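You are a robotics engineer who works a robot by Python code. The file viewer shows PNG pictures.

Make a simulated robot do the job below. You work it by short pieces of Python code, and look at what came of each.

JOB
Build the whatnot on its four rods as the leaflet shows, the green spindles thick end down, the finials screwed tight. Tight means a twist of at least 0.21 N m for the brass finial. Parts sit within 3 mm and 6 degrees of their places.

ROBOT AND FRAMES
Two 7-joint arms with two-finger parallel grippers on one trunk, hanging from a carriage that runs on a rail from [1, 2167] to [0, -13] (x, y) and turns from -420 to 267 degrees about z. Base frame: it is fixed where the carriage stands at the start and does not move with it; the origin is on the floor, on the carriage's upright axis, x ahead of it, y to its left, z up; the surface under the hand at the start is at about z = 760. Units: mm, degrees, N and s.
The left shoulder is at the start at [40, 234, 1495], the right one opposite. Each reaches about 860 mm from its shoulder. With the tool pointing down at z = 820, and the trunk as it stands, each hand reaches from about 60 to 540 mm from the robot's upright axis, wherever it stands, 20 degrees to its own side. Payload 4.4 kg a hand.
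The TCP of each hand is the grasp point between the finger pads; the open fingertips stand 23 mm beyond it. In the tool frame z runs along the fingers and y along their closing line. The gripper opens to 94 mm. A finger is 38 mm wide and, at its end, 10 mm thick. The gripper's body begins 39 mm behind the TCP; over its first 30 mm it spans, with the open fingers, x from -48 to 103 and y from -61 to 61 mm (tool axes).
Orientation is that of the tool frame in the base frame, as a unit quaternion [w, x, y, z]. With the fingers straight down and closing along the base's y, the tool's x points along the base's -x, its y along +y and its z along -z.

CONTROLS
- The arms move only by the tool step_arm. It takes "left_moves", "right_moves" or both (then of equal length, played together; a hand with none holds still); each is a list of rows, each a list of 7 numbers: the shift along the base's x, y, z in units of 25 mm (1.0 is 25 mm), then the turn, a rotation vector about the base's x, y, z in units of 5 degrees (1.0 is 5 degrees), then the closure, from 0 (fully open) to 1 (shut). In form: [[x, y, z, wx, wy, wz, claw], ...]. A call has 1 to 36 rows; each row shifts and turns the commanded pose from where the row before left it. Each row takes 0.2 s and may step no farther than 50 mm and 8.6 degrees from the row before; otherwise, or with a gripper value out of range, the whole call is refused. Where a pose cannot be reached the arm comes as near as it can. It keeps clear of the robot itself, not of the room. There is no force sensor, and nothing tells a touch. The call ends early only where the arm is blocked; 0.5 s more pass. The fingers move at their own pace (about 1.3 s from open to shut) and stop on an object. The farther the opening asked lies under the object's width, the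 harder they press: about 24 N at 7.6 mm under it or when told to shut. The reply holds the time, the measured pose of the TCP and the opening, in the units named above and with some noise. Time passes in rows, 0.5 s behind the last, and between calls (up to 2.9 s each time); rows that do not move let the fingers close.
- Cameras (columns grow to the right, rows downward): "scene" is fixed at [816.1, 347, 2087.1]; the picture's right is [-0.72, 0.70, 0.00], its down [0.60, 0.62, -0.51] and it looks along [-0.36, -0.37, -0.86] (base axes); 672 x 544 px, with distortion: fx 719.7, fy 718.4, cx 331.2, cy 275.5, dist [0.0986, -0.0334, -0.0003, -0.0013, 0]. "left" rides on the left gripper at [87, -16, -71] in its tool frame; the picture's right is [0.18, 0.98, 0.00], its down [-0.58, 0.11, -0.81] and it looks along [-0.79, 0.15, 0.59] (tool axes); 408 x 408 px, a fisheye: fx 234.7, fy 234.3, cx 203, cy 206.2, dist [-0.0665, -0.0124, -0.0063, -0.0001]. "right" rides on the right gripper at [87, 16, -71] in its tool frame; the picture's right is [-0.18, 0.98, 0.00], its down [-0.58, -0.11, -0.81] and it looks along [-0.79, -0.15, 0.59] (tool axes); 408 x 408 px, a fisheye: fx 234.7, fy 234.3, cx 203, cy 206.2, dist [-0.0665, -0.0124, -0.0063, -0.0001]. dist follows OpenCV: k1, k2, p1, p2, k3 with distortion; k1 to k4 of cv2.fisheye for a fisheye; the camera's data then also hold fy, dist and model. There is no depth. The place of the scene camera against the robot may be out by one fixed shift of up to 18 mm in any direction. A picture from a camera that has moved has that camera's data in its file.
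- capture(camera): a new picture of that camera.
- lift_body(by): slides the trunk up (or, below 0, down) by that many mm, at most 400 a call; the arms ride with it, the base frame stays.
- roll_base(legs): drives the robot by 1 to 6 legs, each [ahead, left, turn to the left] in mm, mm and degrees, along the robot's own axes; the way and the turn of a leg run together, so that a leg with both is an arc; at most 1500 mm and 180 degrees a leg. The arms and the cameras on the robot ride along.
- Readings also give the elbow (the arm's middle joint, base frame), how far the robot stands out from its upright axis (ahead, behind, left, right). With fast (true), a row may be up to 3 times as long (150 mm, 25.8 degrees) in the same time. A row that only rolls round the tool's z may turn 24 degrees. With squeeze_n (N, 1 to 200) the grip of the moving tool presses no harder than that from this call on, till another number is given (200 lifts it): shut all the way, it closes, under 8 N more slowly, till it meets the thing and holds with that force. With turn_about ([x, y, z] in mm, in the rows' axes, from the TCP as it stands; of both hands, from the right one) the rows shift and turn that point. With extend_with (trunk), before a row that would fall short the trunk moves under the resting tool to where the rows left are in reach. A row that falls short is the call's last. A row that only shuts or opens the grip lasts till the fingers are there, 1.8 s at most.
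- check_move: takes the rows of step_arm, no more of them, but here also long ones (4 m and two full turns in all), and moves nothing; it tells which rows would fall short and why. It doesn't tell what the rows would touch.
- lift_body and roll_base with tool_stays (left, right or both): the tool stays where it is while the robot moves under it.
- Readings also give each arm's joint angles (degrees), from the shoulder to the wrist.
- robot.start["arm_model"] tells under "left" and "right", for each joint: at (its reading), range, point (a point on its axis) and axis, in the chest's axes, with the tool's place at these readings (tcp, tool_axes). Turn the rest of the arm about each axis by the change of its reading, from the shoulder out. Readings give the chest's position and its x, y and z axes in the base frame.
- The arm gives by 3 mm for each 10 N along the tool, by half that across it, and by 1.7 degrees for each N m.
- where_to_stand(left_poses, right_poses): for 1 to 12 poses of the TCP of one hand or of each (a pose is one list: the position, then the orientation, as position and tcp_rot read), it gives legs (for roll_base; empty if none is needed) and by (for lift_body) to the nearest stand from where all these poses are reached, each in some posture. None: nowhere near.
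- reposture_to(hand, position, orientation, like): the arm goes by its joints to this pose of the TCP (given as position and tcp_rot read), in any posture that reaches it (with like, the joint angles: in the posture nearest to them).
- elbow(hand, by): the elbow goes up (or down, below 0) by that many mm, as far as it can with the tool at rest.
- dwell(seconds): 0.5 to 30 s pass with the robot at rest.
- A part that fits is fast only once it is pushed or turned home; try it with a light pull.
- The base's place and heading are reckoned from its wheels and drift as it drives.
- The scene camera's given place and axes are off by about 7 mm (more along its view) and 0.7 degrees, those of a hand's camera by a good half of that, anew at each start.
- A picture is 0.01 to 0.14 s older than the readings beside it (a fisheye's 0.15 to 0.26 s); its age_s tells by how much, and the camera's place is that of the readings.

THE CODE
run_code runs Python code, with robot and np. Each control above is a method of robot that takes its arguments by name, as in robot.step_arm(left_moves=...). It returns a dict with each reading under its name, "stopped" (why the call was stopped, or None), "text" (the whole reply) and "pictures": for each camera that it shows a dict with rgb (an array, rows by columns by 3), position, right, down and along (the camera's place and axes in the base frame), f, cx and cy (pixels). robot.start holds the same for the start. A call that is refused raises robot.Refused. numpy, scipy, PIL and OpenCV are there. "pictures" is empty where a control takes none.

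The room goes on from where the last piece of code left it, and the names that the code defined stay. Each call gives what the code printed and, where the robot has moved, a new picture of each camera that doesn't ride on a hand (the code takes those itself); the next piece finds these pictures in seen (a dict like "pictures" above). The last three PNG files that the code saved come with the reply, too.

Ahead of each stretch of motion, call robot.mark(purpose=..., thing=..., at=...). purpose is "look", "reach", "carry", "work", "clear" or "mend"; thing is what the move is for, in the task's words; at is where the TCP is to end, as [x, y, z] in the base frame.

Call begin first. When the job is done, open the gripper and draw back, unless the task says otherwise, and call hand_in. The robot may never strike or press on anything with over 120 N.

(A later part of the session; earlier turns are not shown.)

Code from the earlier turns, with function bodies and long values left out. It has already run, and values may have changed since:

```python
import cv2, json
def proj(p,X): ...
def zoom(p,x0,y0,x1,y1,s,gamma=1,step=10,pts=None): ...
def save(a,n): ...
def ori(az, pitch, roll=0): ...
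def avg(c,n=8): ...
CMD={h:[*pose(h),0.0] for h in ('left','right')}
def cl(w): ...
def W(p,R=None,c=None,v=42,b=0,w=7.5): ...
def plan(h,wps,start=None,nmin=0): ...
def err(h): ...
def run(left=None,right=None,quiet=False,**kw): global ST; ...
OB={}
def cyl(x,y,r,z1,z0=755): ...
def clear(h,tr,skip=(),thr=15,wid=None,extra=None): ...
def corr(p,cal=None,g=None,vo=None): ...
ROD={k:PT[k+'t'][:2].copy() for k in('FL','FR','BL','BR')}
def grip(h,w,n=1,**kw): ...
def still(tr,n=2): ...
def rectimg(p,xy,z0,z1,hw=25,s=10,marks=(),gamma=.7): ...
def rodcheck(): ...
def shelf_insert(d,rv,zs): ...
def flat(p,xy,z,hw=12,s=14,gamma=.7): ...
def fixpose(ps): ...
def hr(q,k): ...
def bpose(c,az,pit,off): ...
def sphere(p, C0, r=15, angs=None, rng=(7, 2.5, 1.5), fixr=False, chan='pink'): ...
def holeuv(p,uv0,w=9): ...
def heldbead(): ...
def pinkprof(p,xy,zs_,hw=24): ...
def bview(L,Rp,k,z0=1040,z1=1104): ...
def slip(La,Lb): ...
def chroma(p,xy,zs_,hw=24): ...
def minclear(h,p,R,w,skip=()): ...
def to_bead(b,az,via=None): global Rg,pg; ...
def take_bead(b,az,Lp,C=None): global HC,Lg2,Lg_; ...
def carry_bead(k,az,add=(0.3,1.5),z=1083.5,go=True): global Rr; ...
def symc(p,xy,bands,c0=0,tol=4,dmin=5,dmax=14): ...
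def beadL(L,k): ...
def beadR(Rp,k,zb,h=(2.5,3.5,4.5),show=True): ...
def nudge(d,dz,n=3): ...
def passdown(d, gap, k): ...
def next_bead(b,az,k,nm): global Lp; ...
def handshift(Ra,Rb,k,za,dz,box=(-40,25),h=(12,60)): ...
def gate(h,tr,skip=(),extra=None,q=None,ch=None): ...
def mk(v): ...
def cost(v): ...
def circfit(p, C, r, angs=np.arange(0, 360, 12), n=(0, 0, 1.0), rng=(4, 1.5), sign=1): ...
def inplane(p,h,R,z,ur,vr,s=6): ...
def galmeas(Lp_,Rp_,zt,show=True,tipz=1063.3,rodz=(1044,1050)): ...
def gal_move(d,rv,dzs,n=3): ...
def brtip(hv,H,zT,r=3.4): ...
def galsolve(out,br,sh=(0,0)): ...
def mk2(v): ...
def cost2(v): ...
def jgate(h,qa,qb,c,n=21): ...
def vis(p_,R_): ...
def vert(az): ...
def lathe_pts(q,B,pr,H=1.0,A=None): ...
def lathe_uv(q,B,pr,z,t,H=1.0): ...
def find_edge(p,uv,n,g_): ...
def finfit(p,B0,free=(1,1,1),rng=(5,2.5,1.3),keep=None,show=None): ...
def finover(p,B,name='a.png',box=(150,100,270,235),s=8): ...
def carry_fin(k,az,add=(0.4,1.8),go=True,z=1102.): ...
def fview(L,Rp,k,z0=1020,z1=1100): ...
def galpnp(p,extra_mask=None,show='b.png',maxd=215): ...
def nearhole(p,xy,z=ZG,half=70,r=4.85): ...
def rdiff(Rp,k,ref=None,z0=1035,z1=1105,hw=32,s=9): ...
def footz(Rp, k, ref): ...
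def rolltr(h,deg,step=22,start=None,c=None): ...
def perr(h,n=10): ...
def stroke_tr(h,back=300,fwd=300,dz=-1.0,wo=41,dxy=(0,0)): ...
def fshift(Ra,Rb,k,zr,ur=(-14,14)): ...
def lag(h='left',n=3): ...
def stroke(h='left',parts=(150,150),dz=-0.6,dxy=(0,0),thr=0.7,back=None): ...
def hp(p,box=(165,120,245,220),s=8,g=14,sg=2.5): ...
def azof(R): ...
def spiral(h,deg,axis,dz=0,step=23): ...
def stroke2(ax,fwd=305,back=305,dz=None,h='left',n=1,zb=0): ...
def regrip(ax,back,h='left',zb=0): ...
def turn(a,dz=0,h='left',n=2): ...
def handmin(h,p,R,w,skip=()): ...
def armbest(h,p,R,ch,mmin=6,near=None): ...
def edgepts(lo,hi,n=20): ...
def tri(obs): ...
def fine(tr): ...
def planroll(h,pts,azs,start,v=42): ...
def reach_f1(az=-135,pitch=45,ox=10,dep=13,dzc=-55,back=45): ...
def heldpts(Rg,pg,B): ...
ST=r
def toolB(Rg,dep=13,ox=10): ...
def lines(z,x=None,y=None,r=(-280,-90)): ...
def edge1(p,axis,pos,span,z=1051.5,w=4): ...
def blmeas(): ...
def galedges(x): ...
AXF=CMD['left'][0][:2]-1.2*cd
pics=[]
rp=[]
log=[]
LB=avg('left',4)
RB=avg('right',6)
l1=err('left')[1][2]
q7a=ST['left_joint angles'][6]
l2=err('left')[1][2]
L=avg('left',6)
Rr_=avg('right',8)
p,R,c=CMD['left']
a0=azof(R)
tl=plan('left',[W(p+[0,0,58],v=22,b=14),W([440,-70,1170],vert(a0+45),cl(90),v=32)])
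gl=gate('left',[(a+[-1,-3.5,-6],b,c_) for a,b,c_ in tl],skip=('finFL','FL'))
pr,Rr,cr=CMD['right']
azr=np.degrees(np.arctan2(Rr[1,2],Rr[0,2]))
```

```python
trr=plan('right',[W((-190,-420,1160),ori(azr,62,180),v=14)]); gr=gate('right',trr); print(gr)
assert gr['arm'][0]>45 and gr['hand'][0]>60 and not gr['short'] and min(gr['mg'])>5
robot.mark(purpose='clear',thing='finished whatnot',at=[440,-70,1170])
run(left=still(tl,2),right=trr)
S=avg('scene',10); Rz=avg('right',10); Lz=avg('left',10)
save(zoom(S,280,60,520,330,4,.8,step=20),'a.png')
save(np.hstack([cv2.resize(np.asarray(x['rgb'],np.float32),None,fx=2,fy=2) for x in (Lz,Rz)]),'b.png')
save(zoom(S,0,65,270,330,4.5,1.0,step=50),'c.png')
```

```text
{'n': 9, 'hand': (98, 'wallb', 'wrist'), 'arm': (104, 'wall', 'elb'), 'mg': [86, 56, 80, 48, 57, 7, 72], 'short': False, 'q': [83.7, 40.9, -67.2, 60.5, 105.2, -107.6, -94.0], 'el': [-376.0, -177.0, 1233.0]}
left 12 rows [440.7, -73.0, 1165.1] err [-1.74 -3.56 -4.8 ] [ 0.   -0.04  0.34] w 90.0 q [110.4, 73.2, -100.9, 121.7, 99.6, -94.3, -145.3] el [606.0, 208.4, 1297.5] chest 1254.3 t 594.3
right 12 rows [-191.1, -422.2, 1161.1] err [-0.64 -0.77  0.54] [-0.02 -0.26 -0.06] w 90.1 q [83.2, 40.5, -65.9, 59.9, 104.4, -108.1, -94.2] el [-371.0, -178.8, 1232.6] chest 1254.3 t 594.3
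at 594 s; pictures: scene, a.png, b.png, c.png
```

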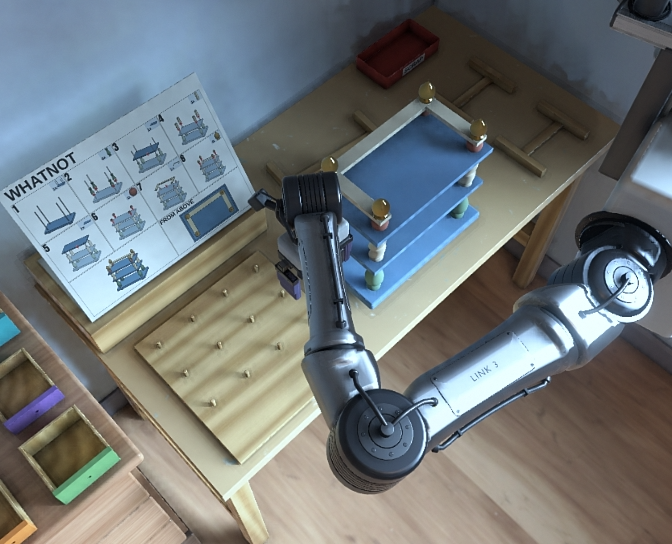

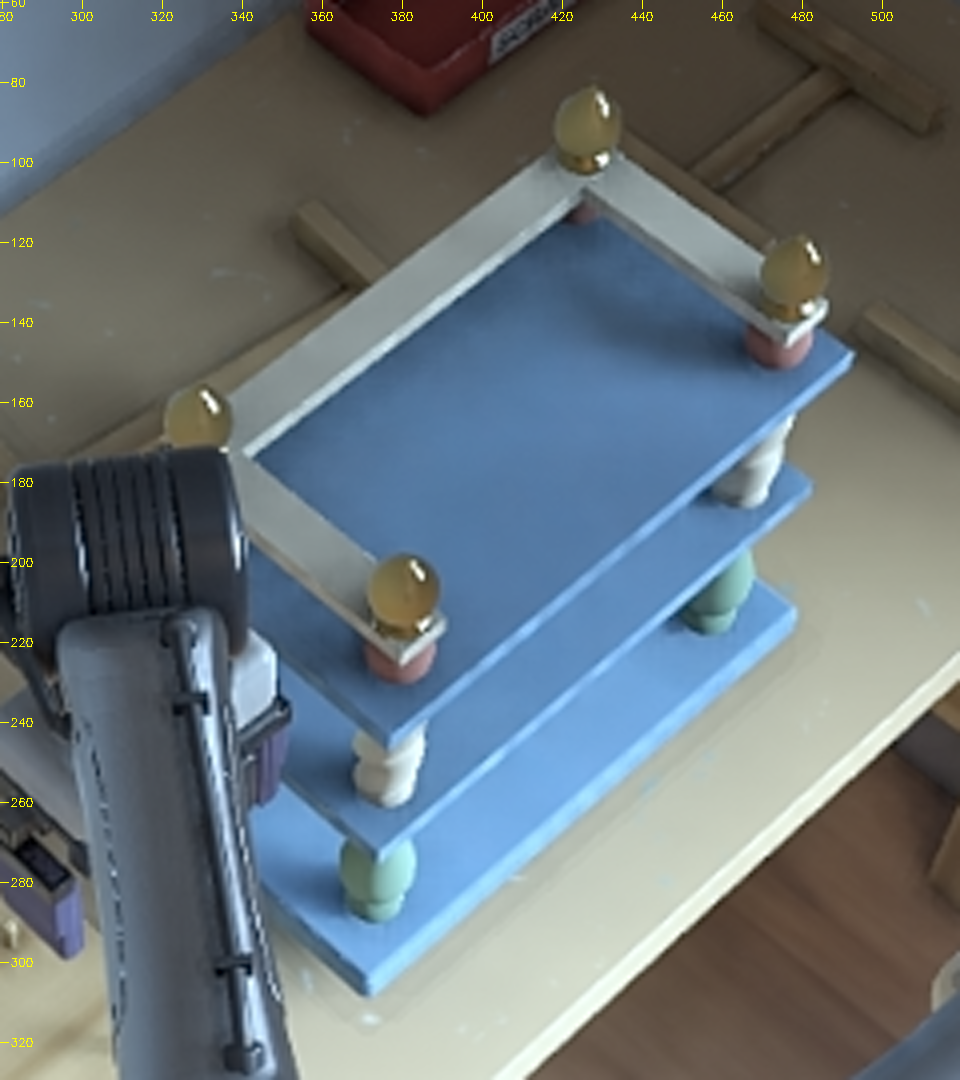

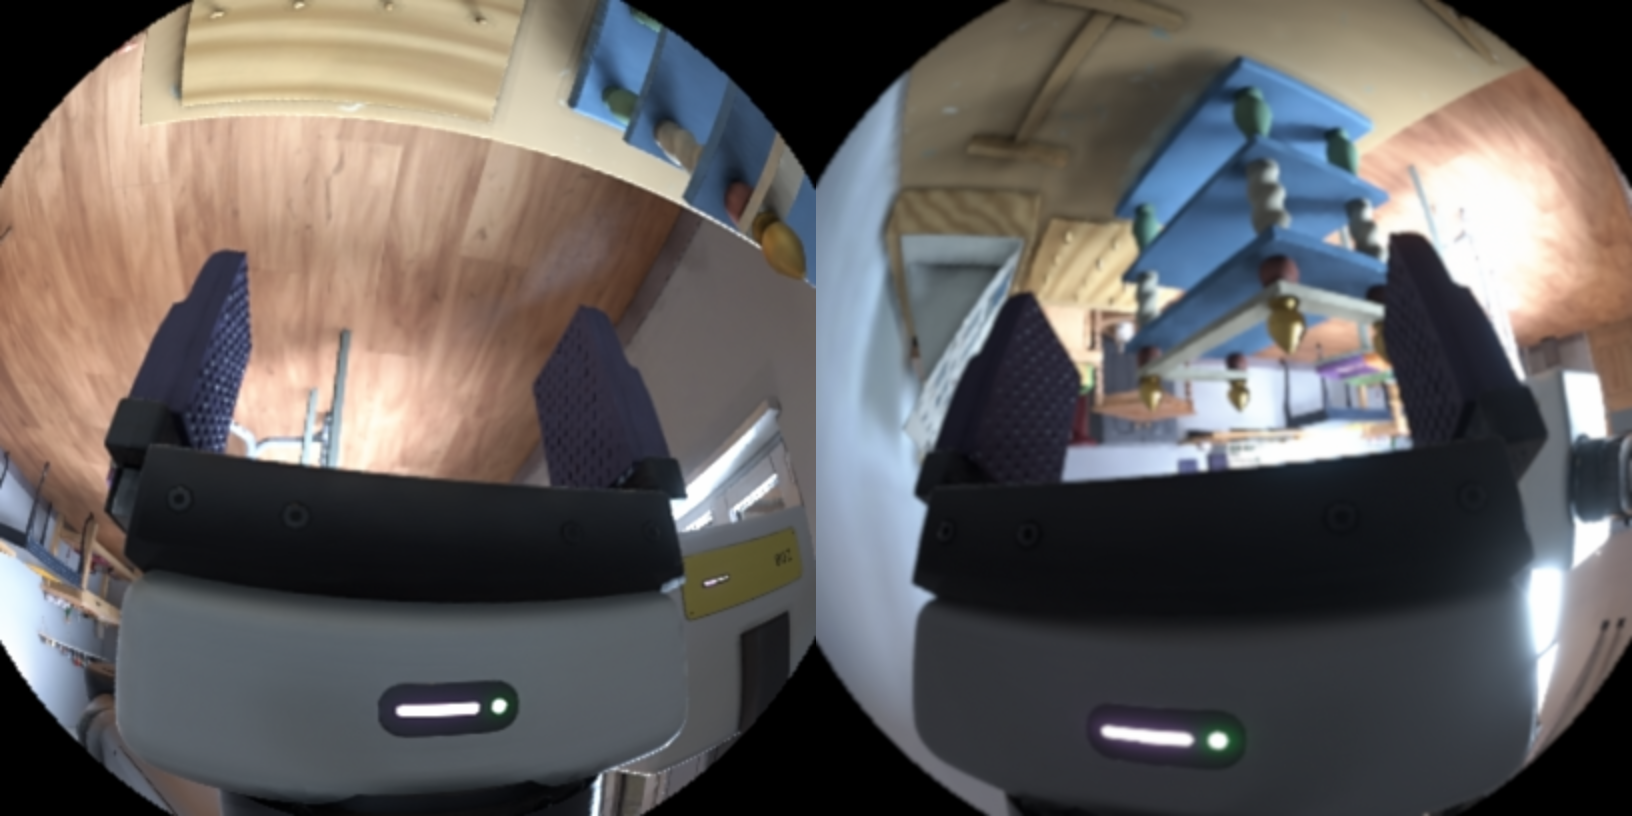

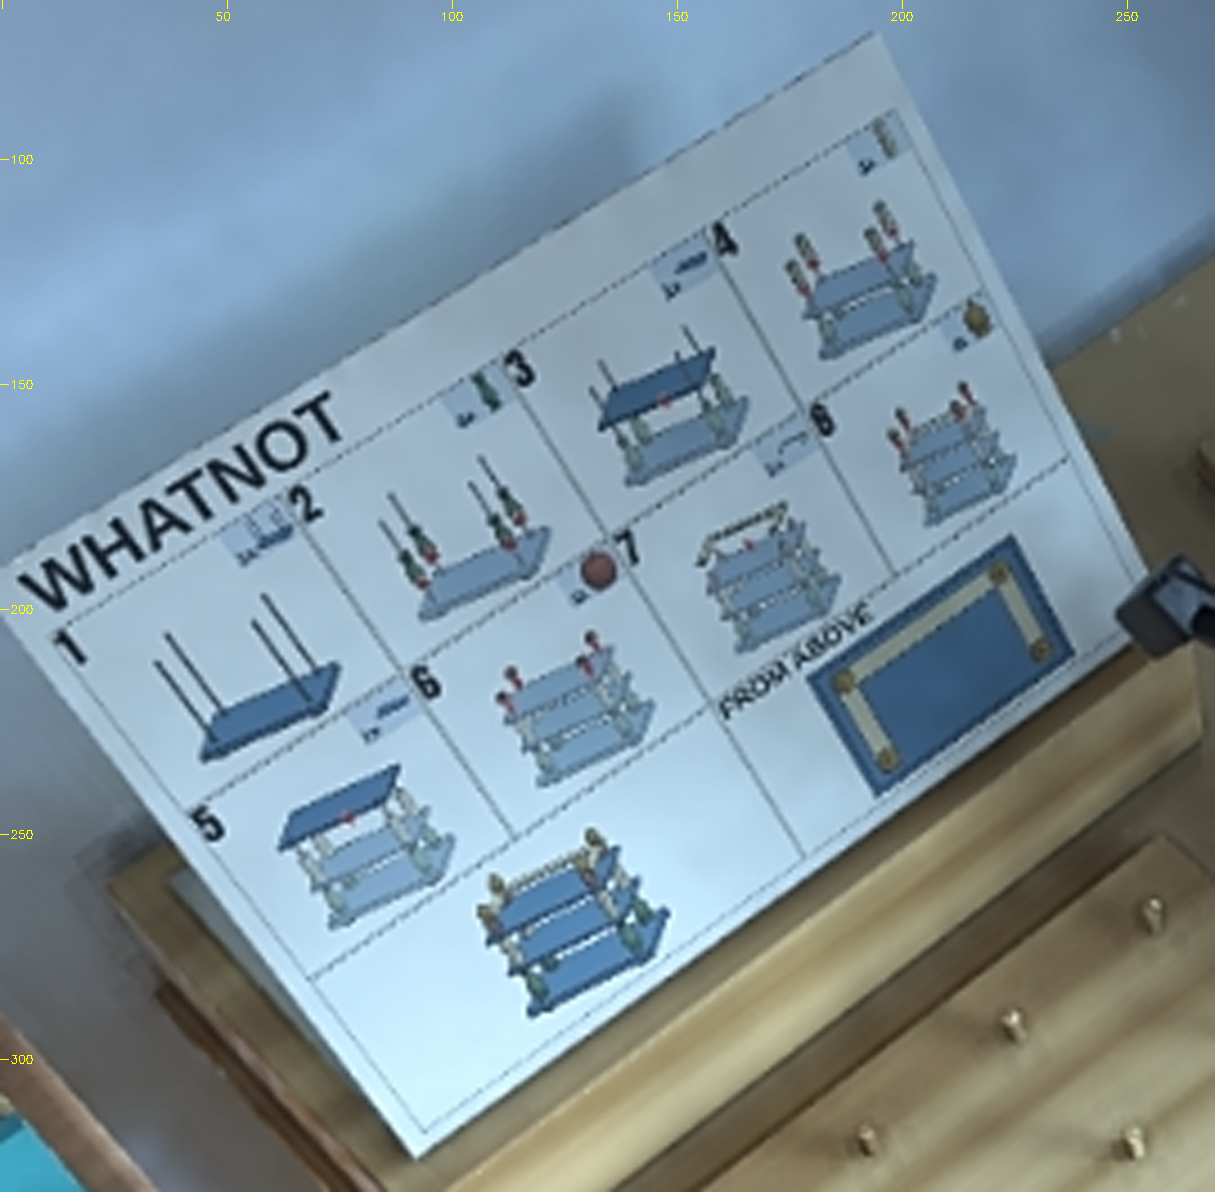

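```python
save(np.hstack([rectimg(Rr_,ROD[k],790,1105,hw=40,s=3.4) for k in ('BR','BL')]+[rectimg(Rz,ROD['FR'],790,1105,hw=40,s=3.4),rectimg(Lz,ROD['FL'],790,1105,hw=40,s=3.4),rectimg(S,ROD['FL'],790,1105,hw=40,s=3.4)]),'a.png')
S0=np.asarray(robot.start['pictures']['scene']['rgb'],np.float32); S1=np.asarray(S['rgb'],np.float32)
save(np.hstack([S0,S1]),'b.png')
from itertools import product
pts=np.array([[*ROD[k],z] for k in ROD for z in (1051.5,1071.5,1094)])
save(zoom(S,310,75,500,235,6,.8,step=20,pts=proj(corr(S),pts)),'c.png')
```

```text
at 594 s; pictures: a.png, b.png, c.png
```

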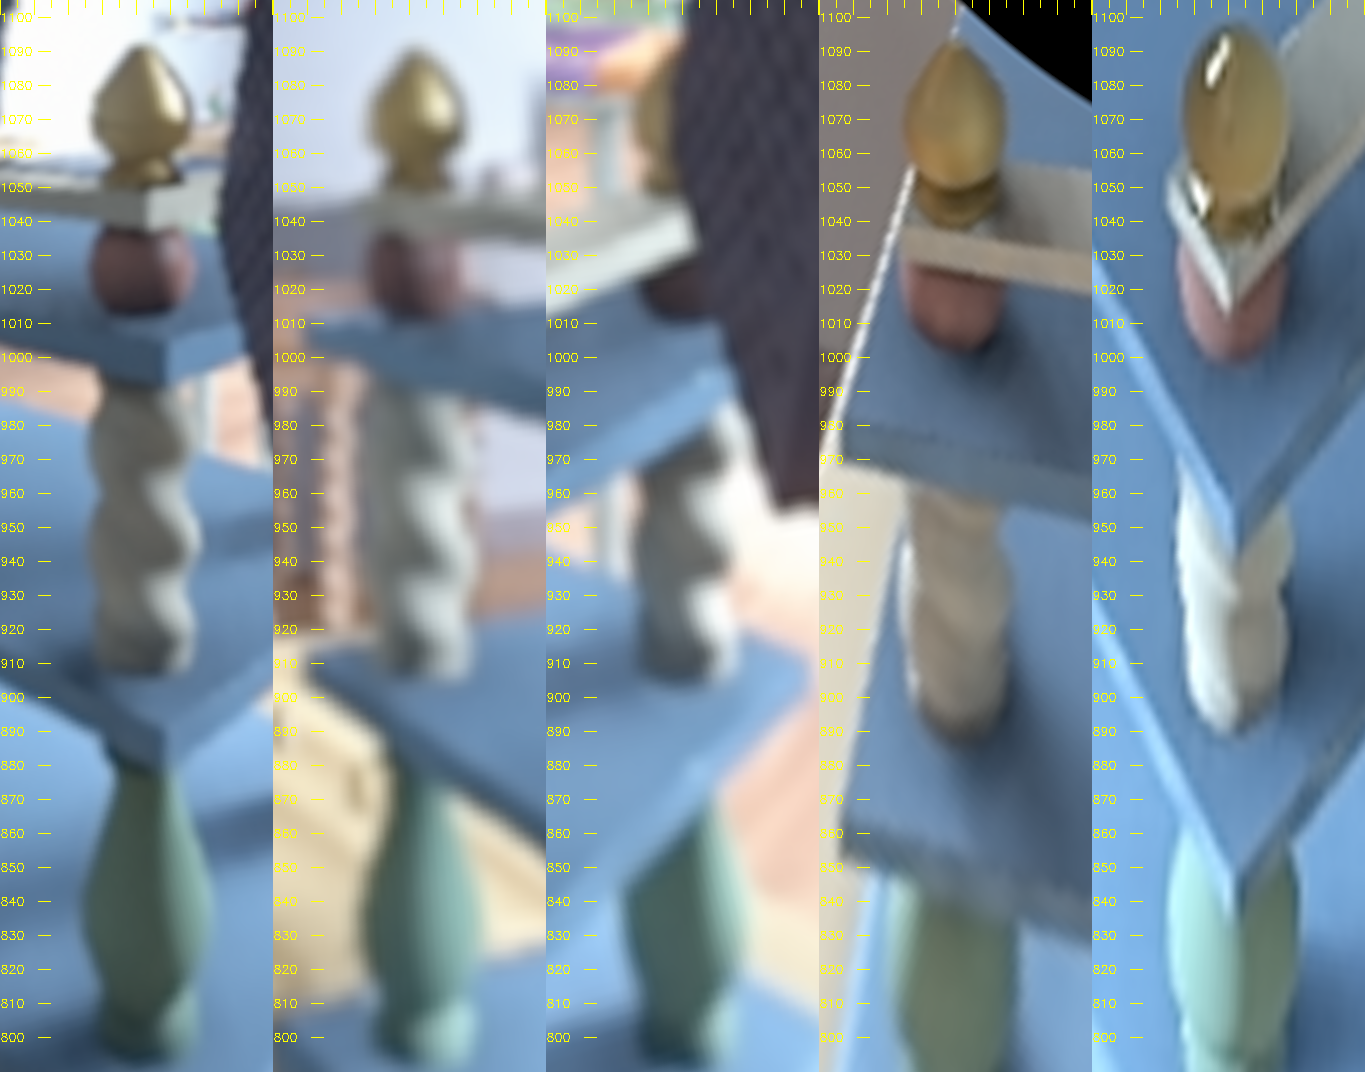

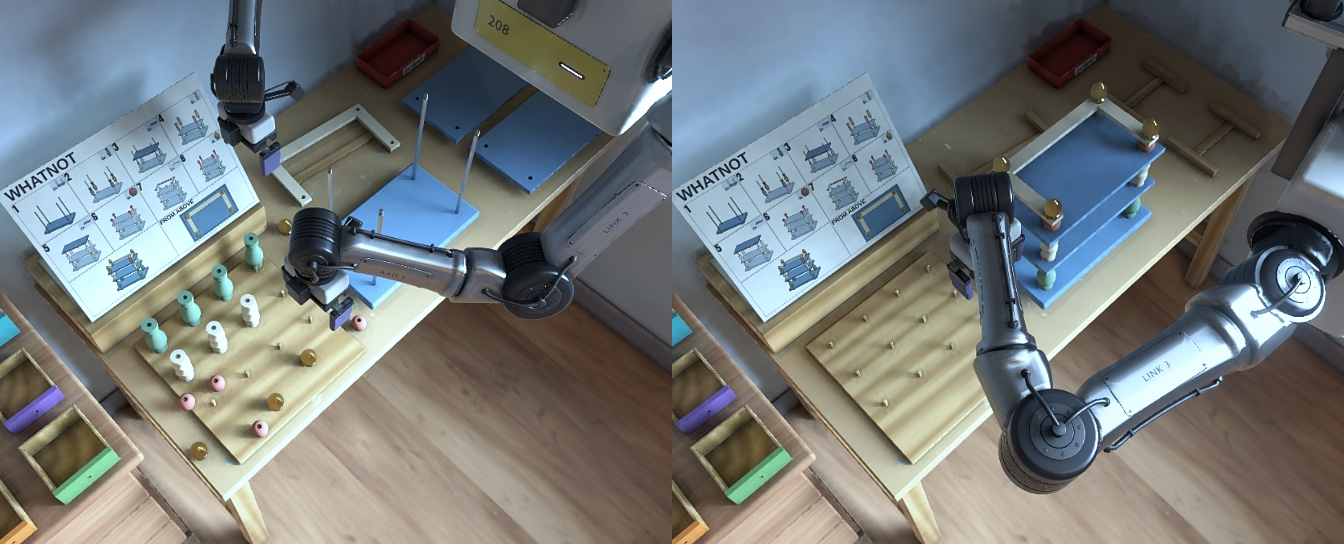

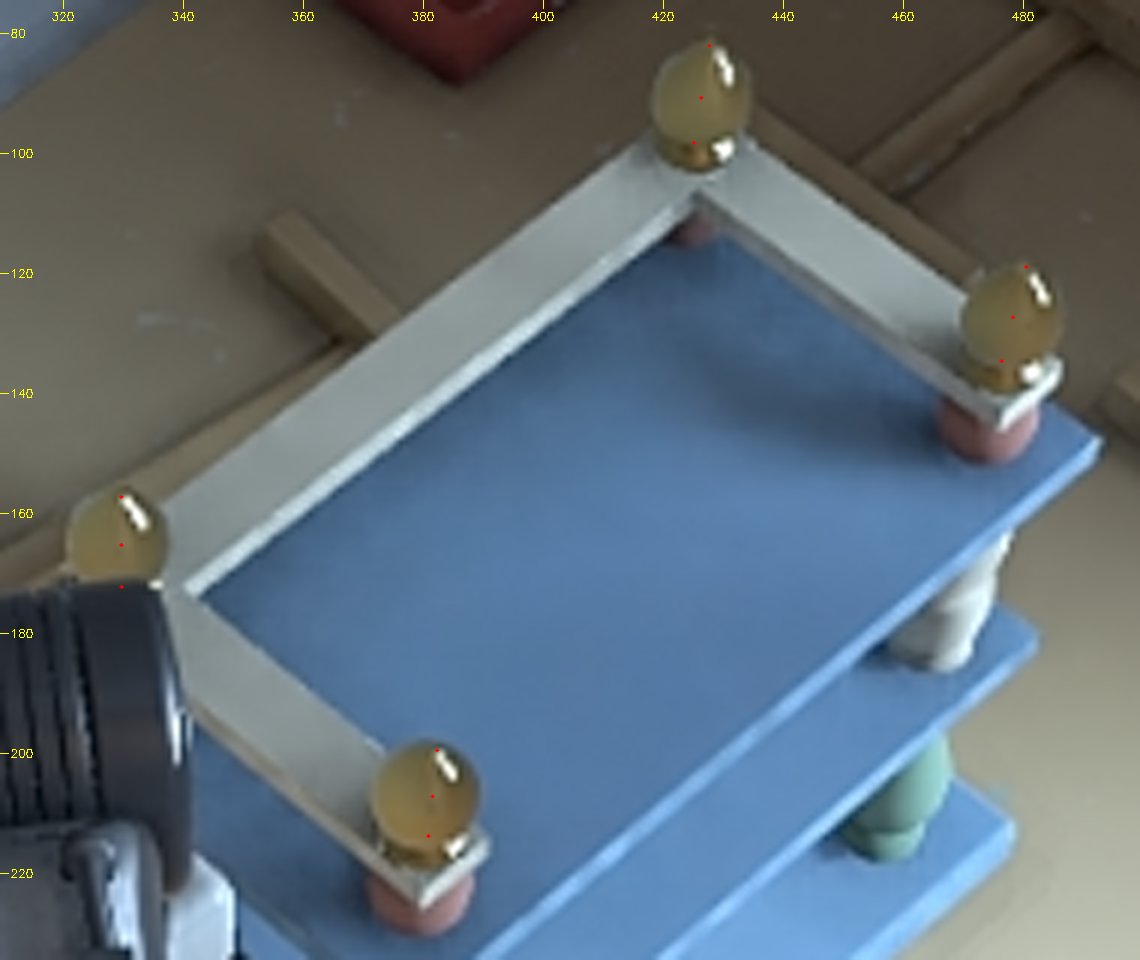

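Request:
hand_in()

```text
Handed in.
```

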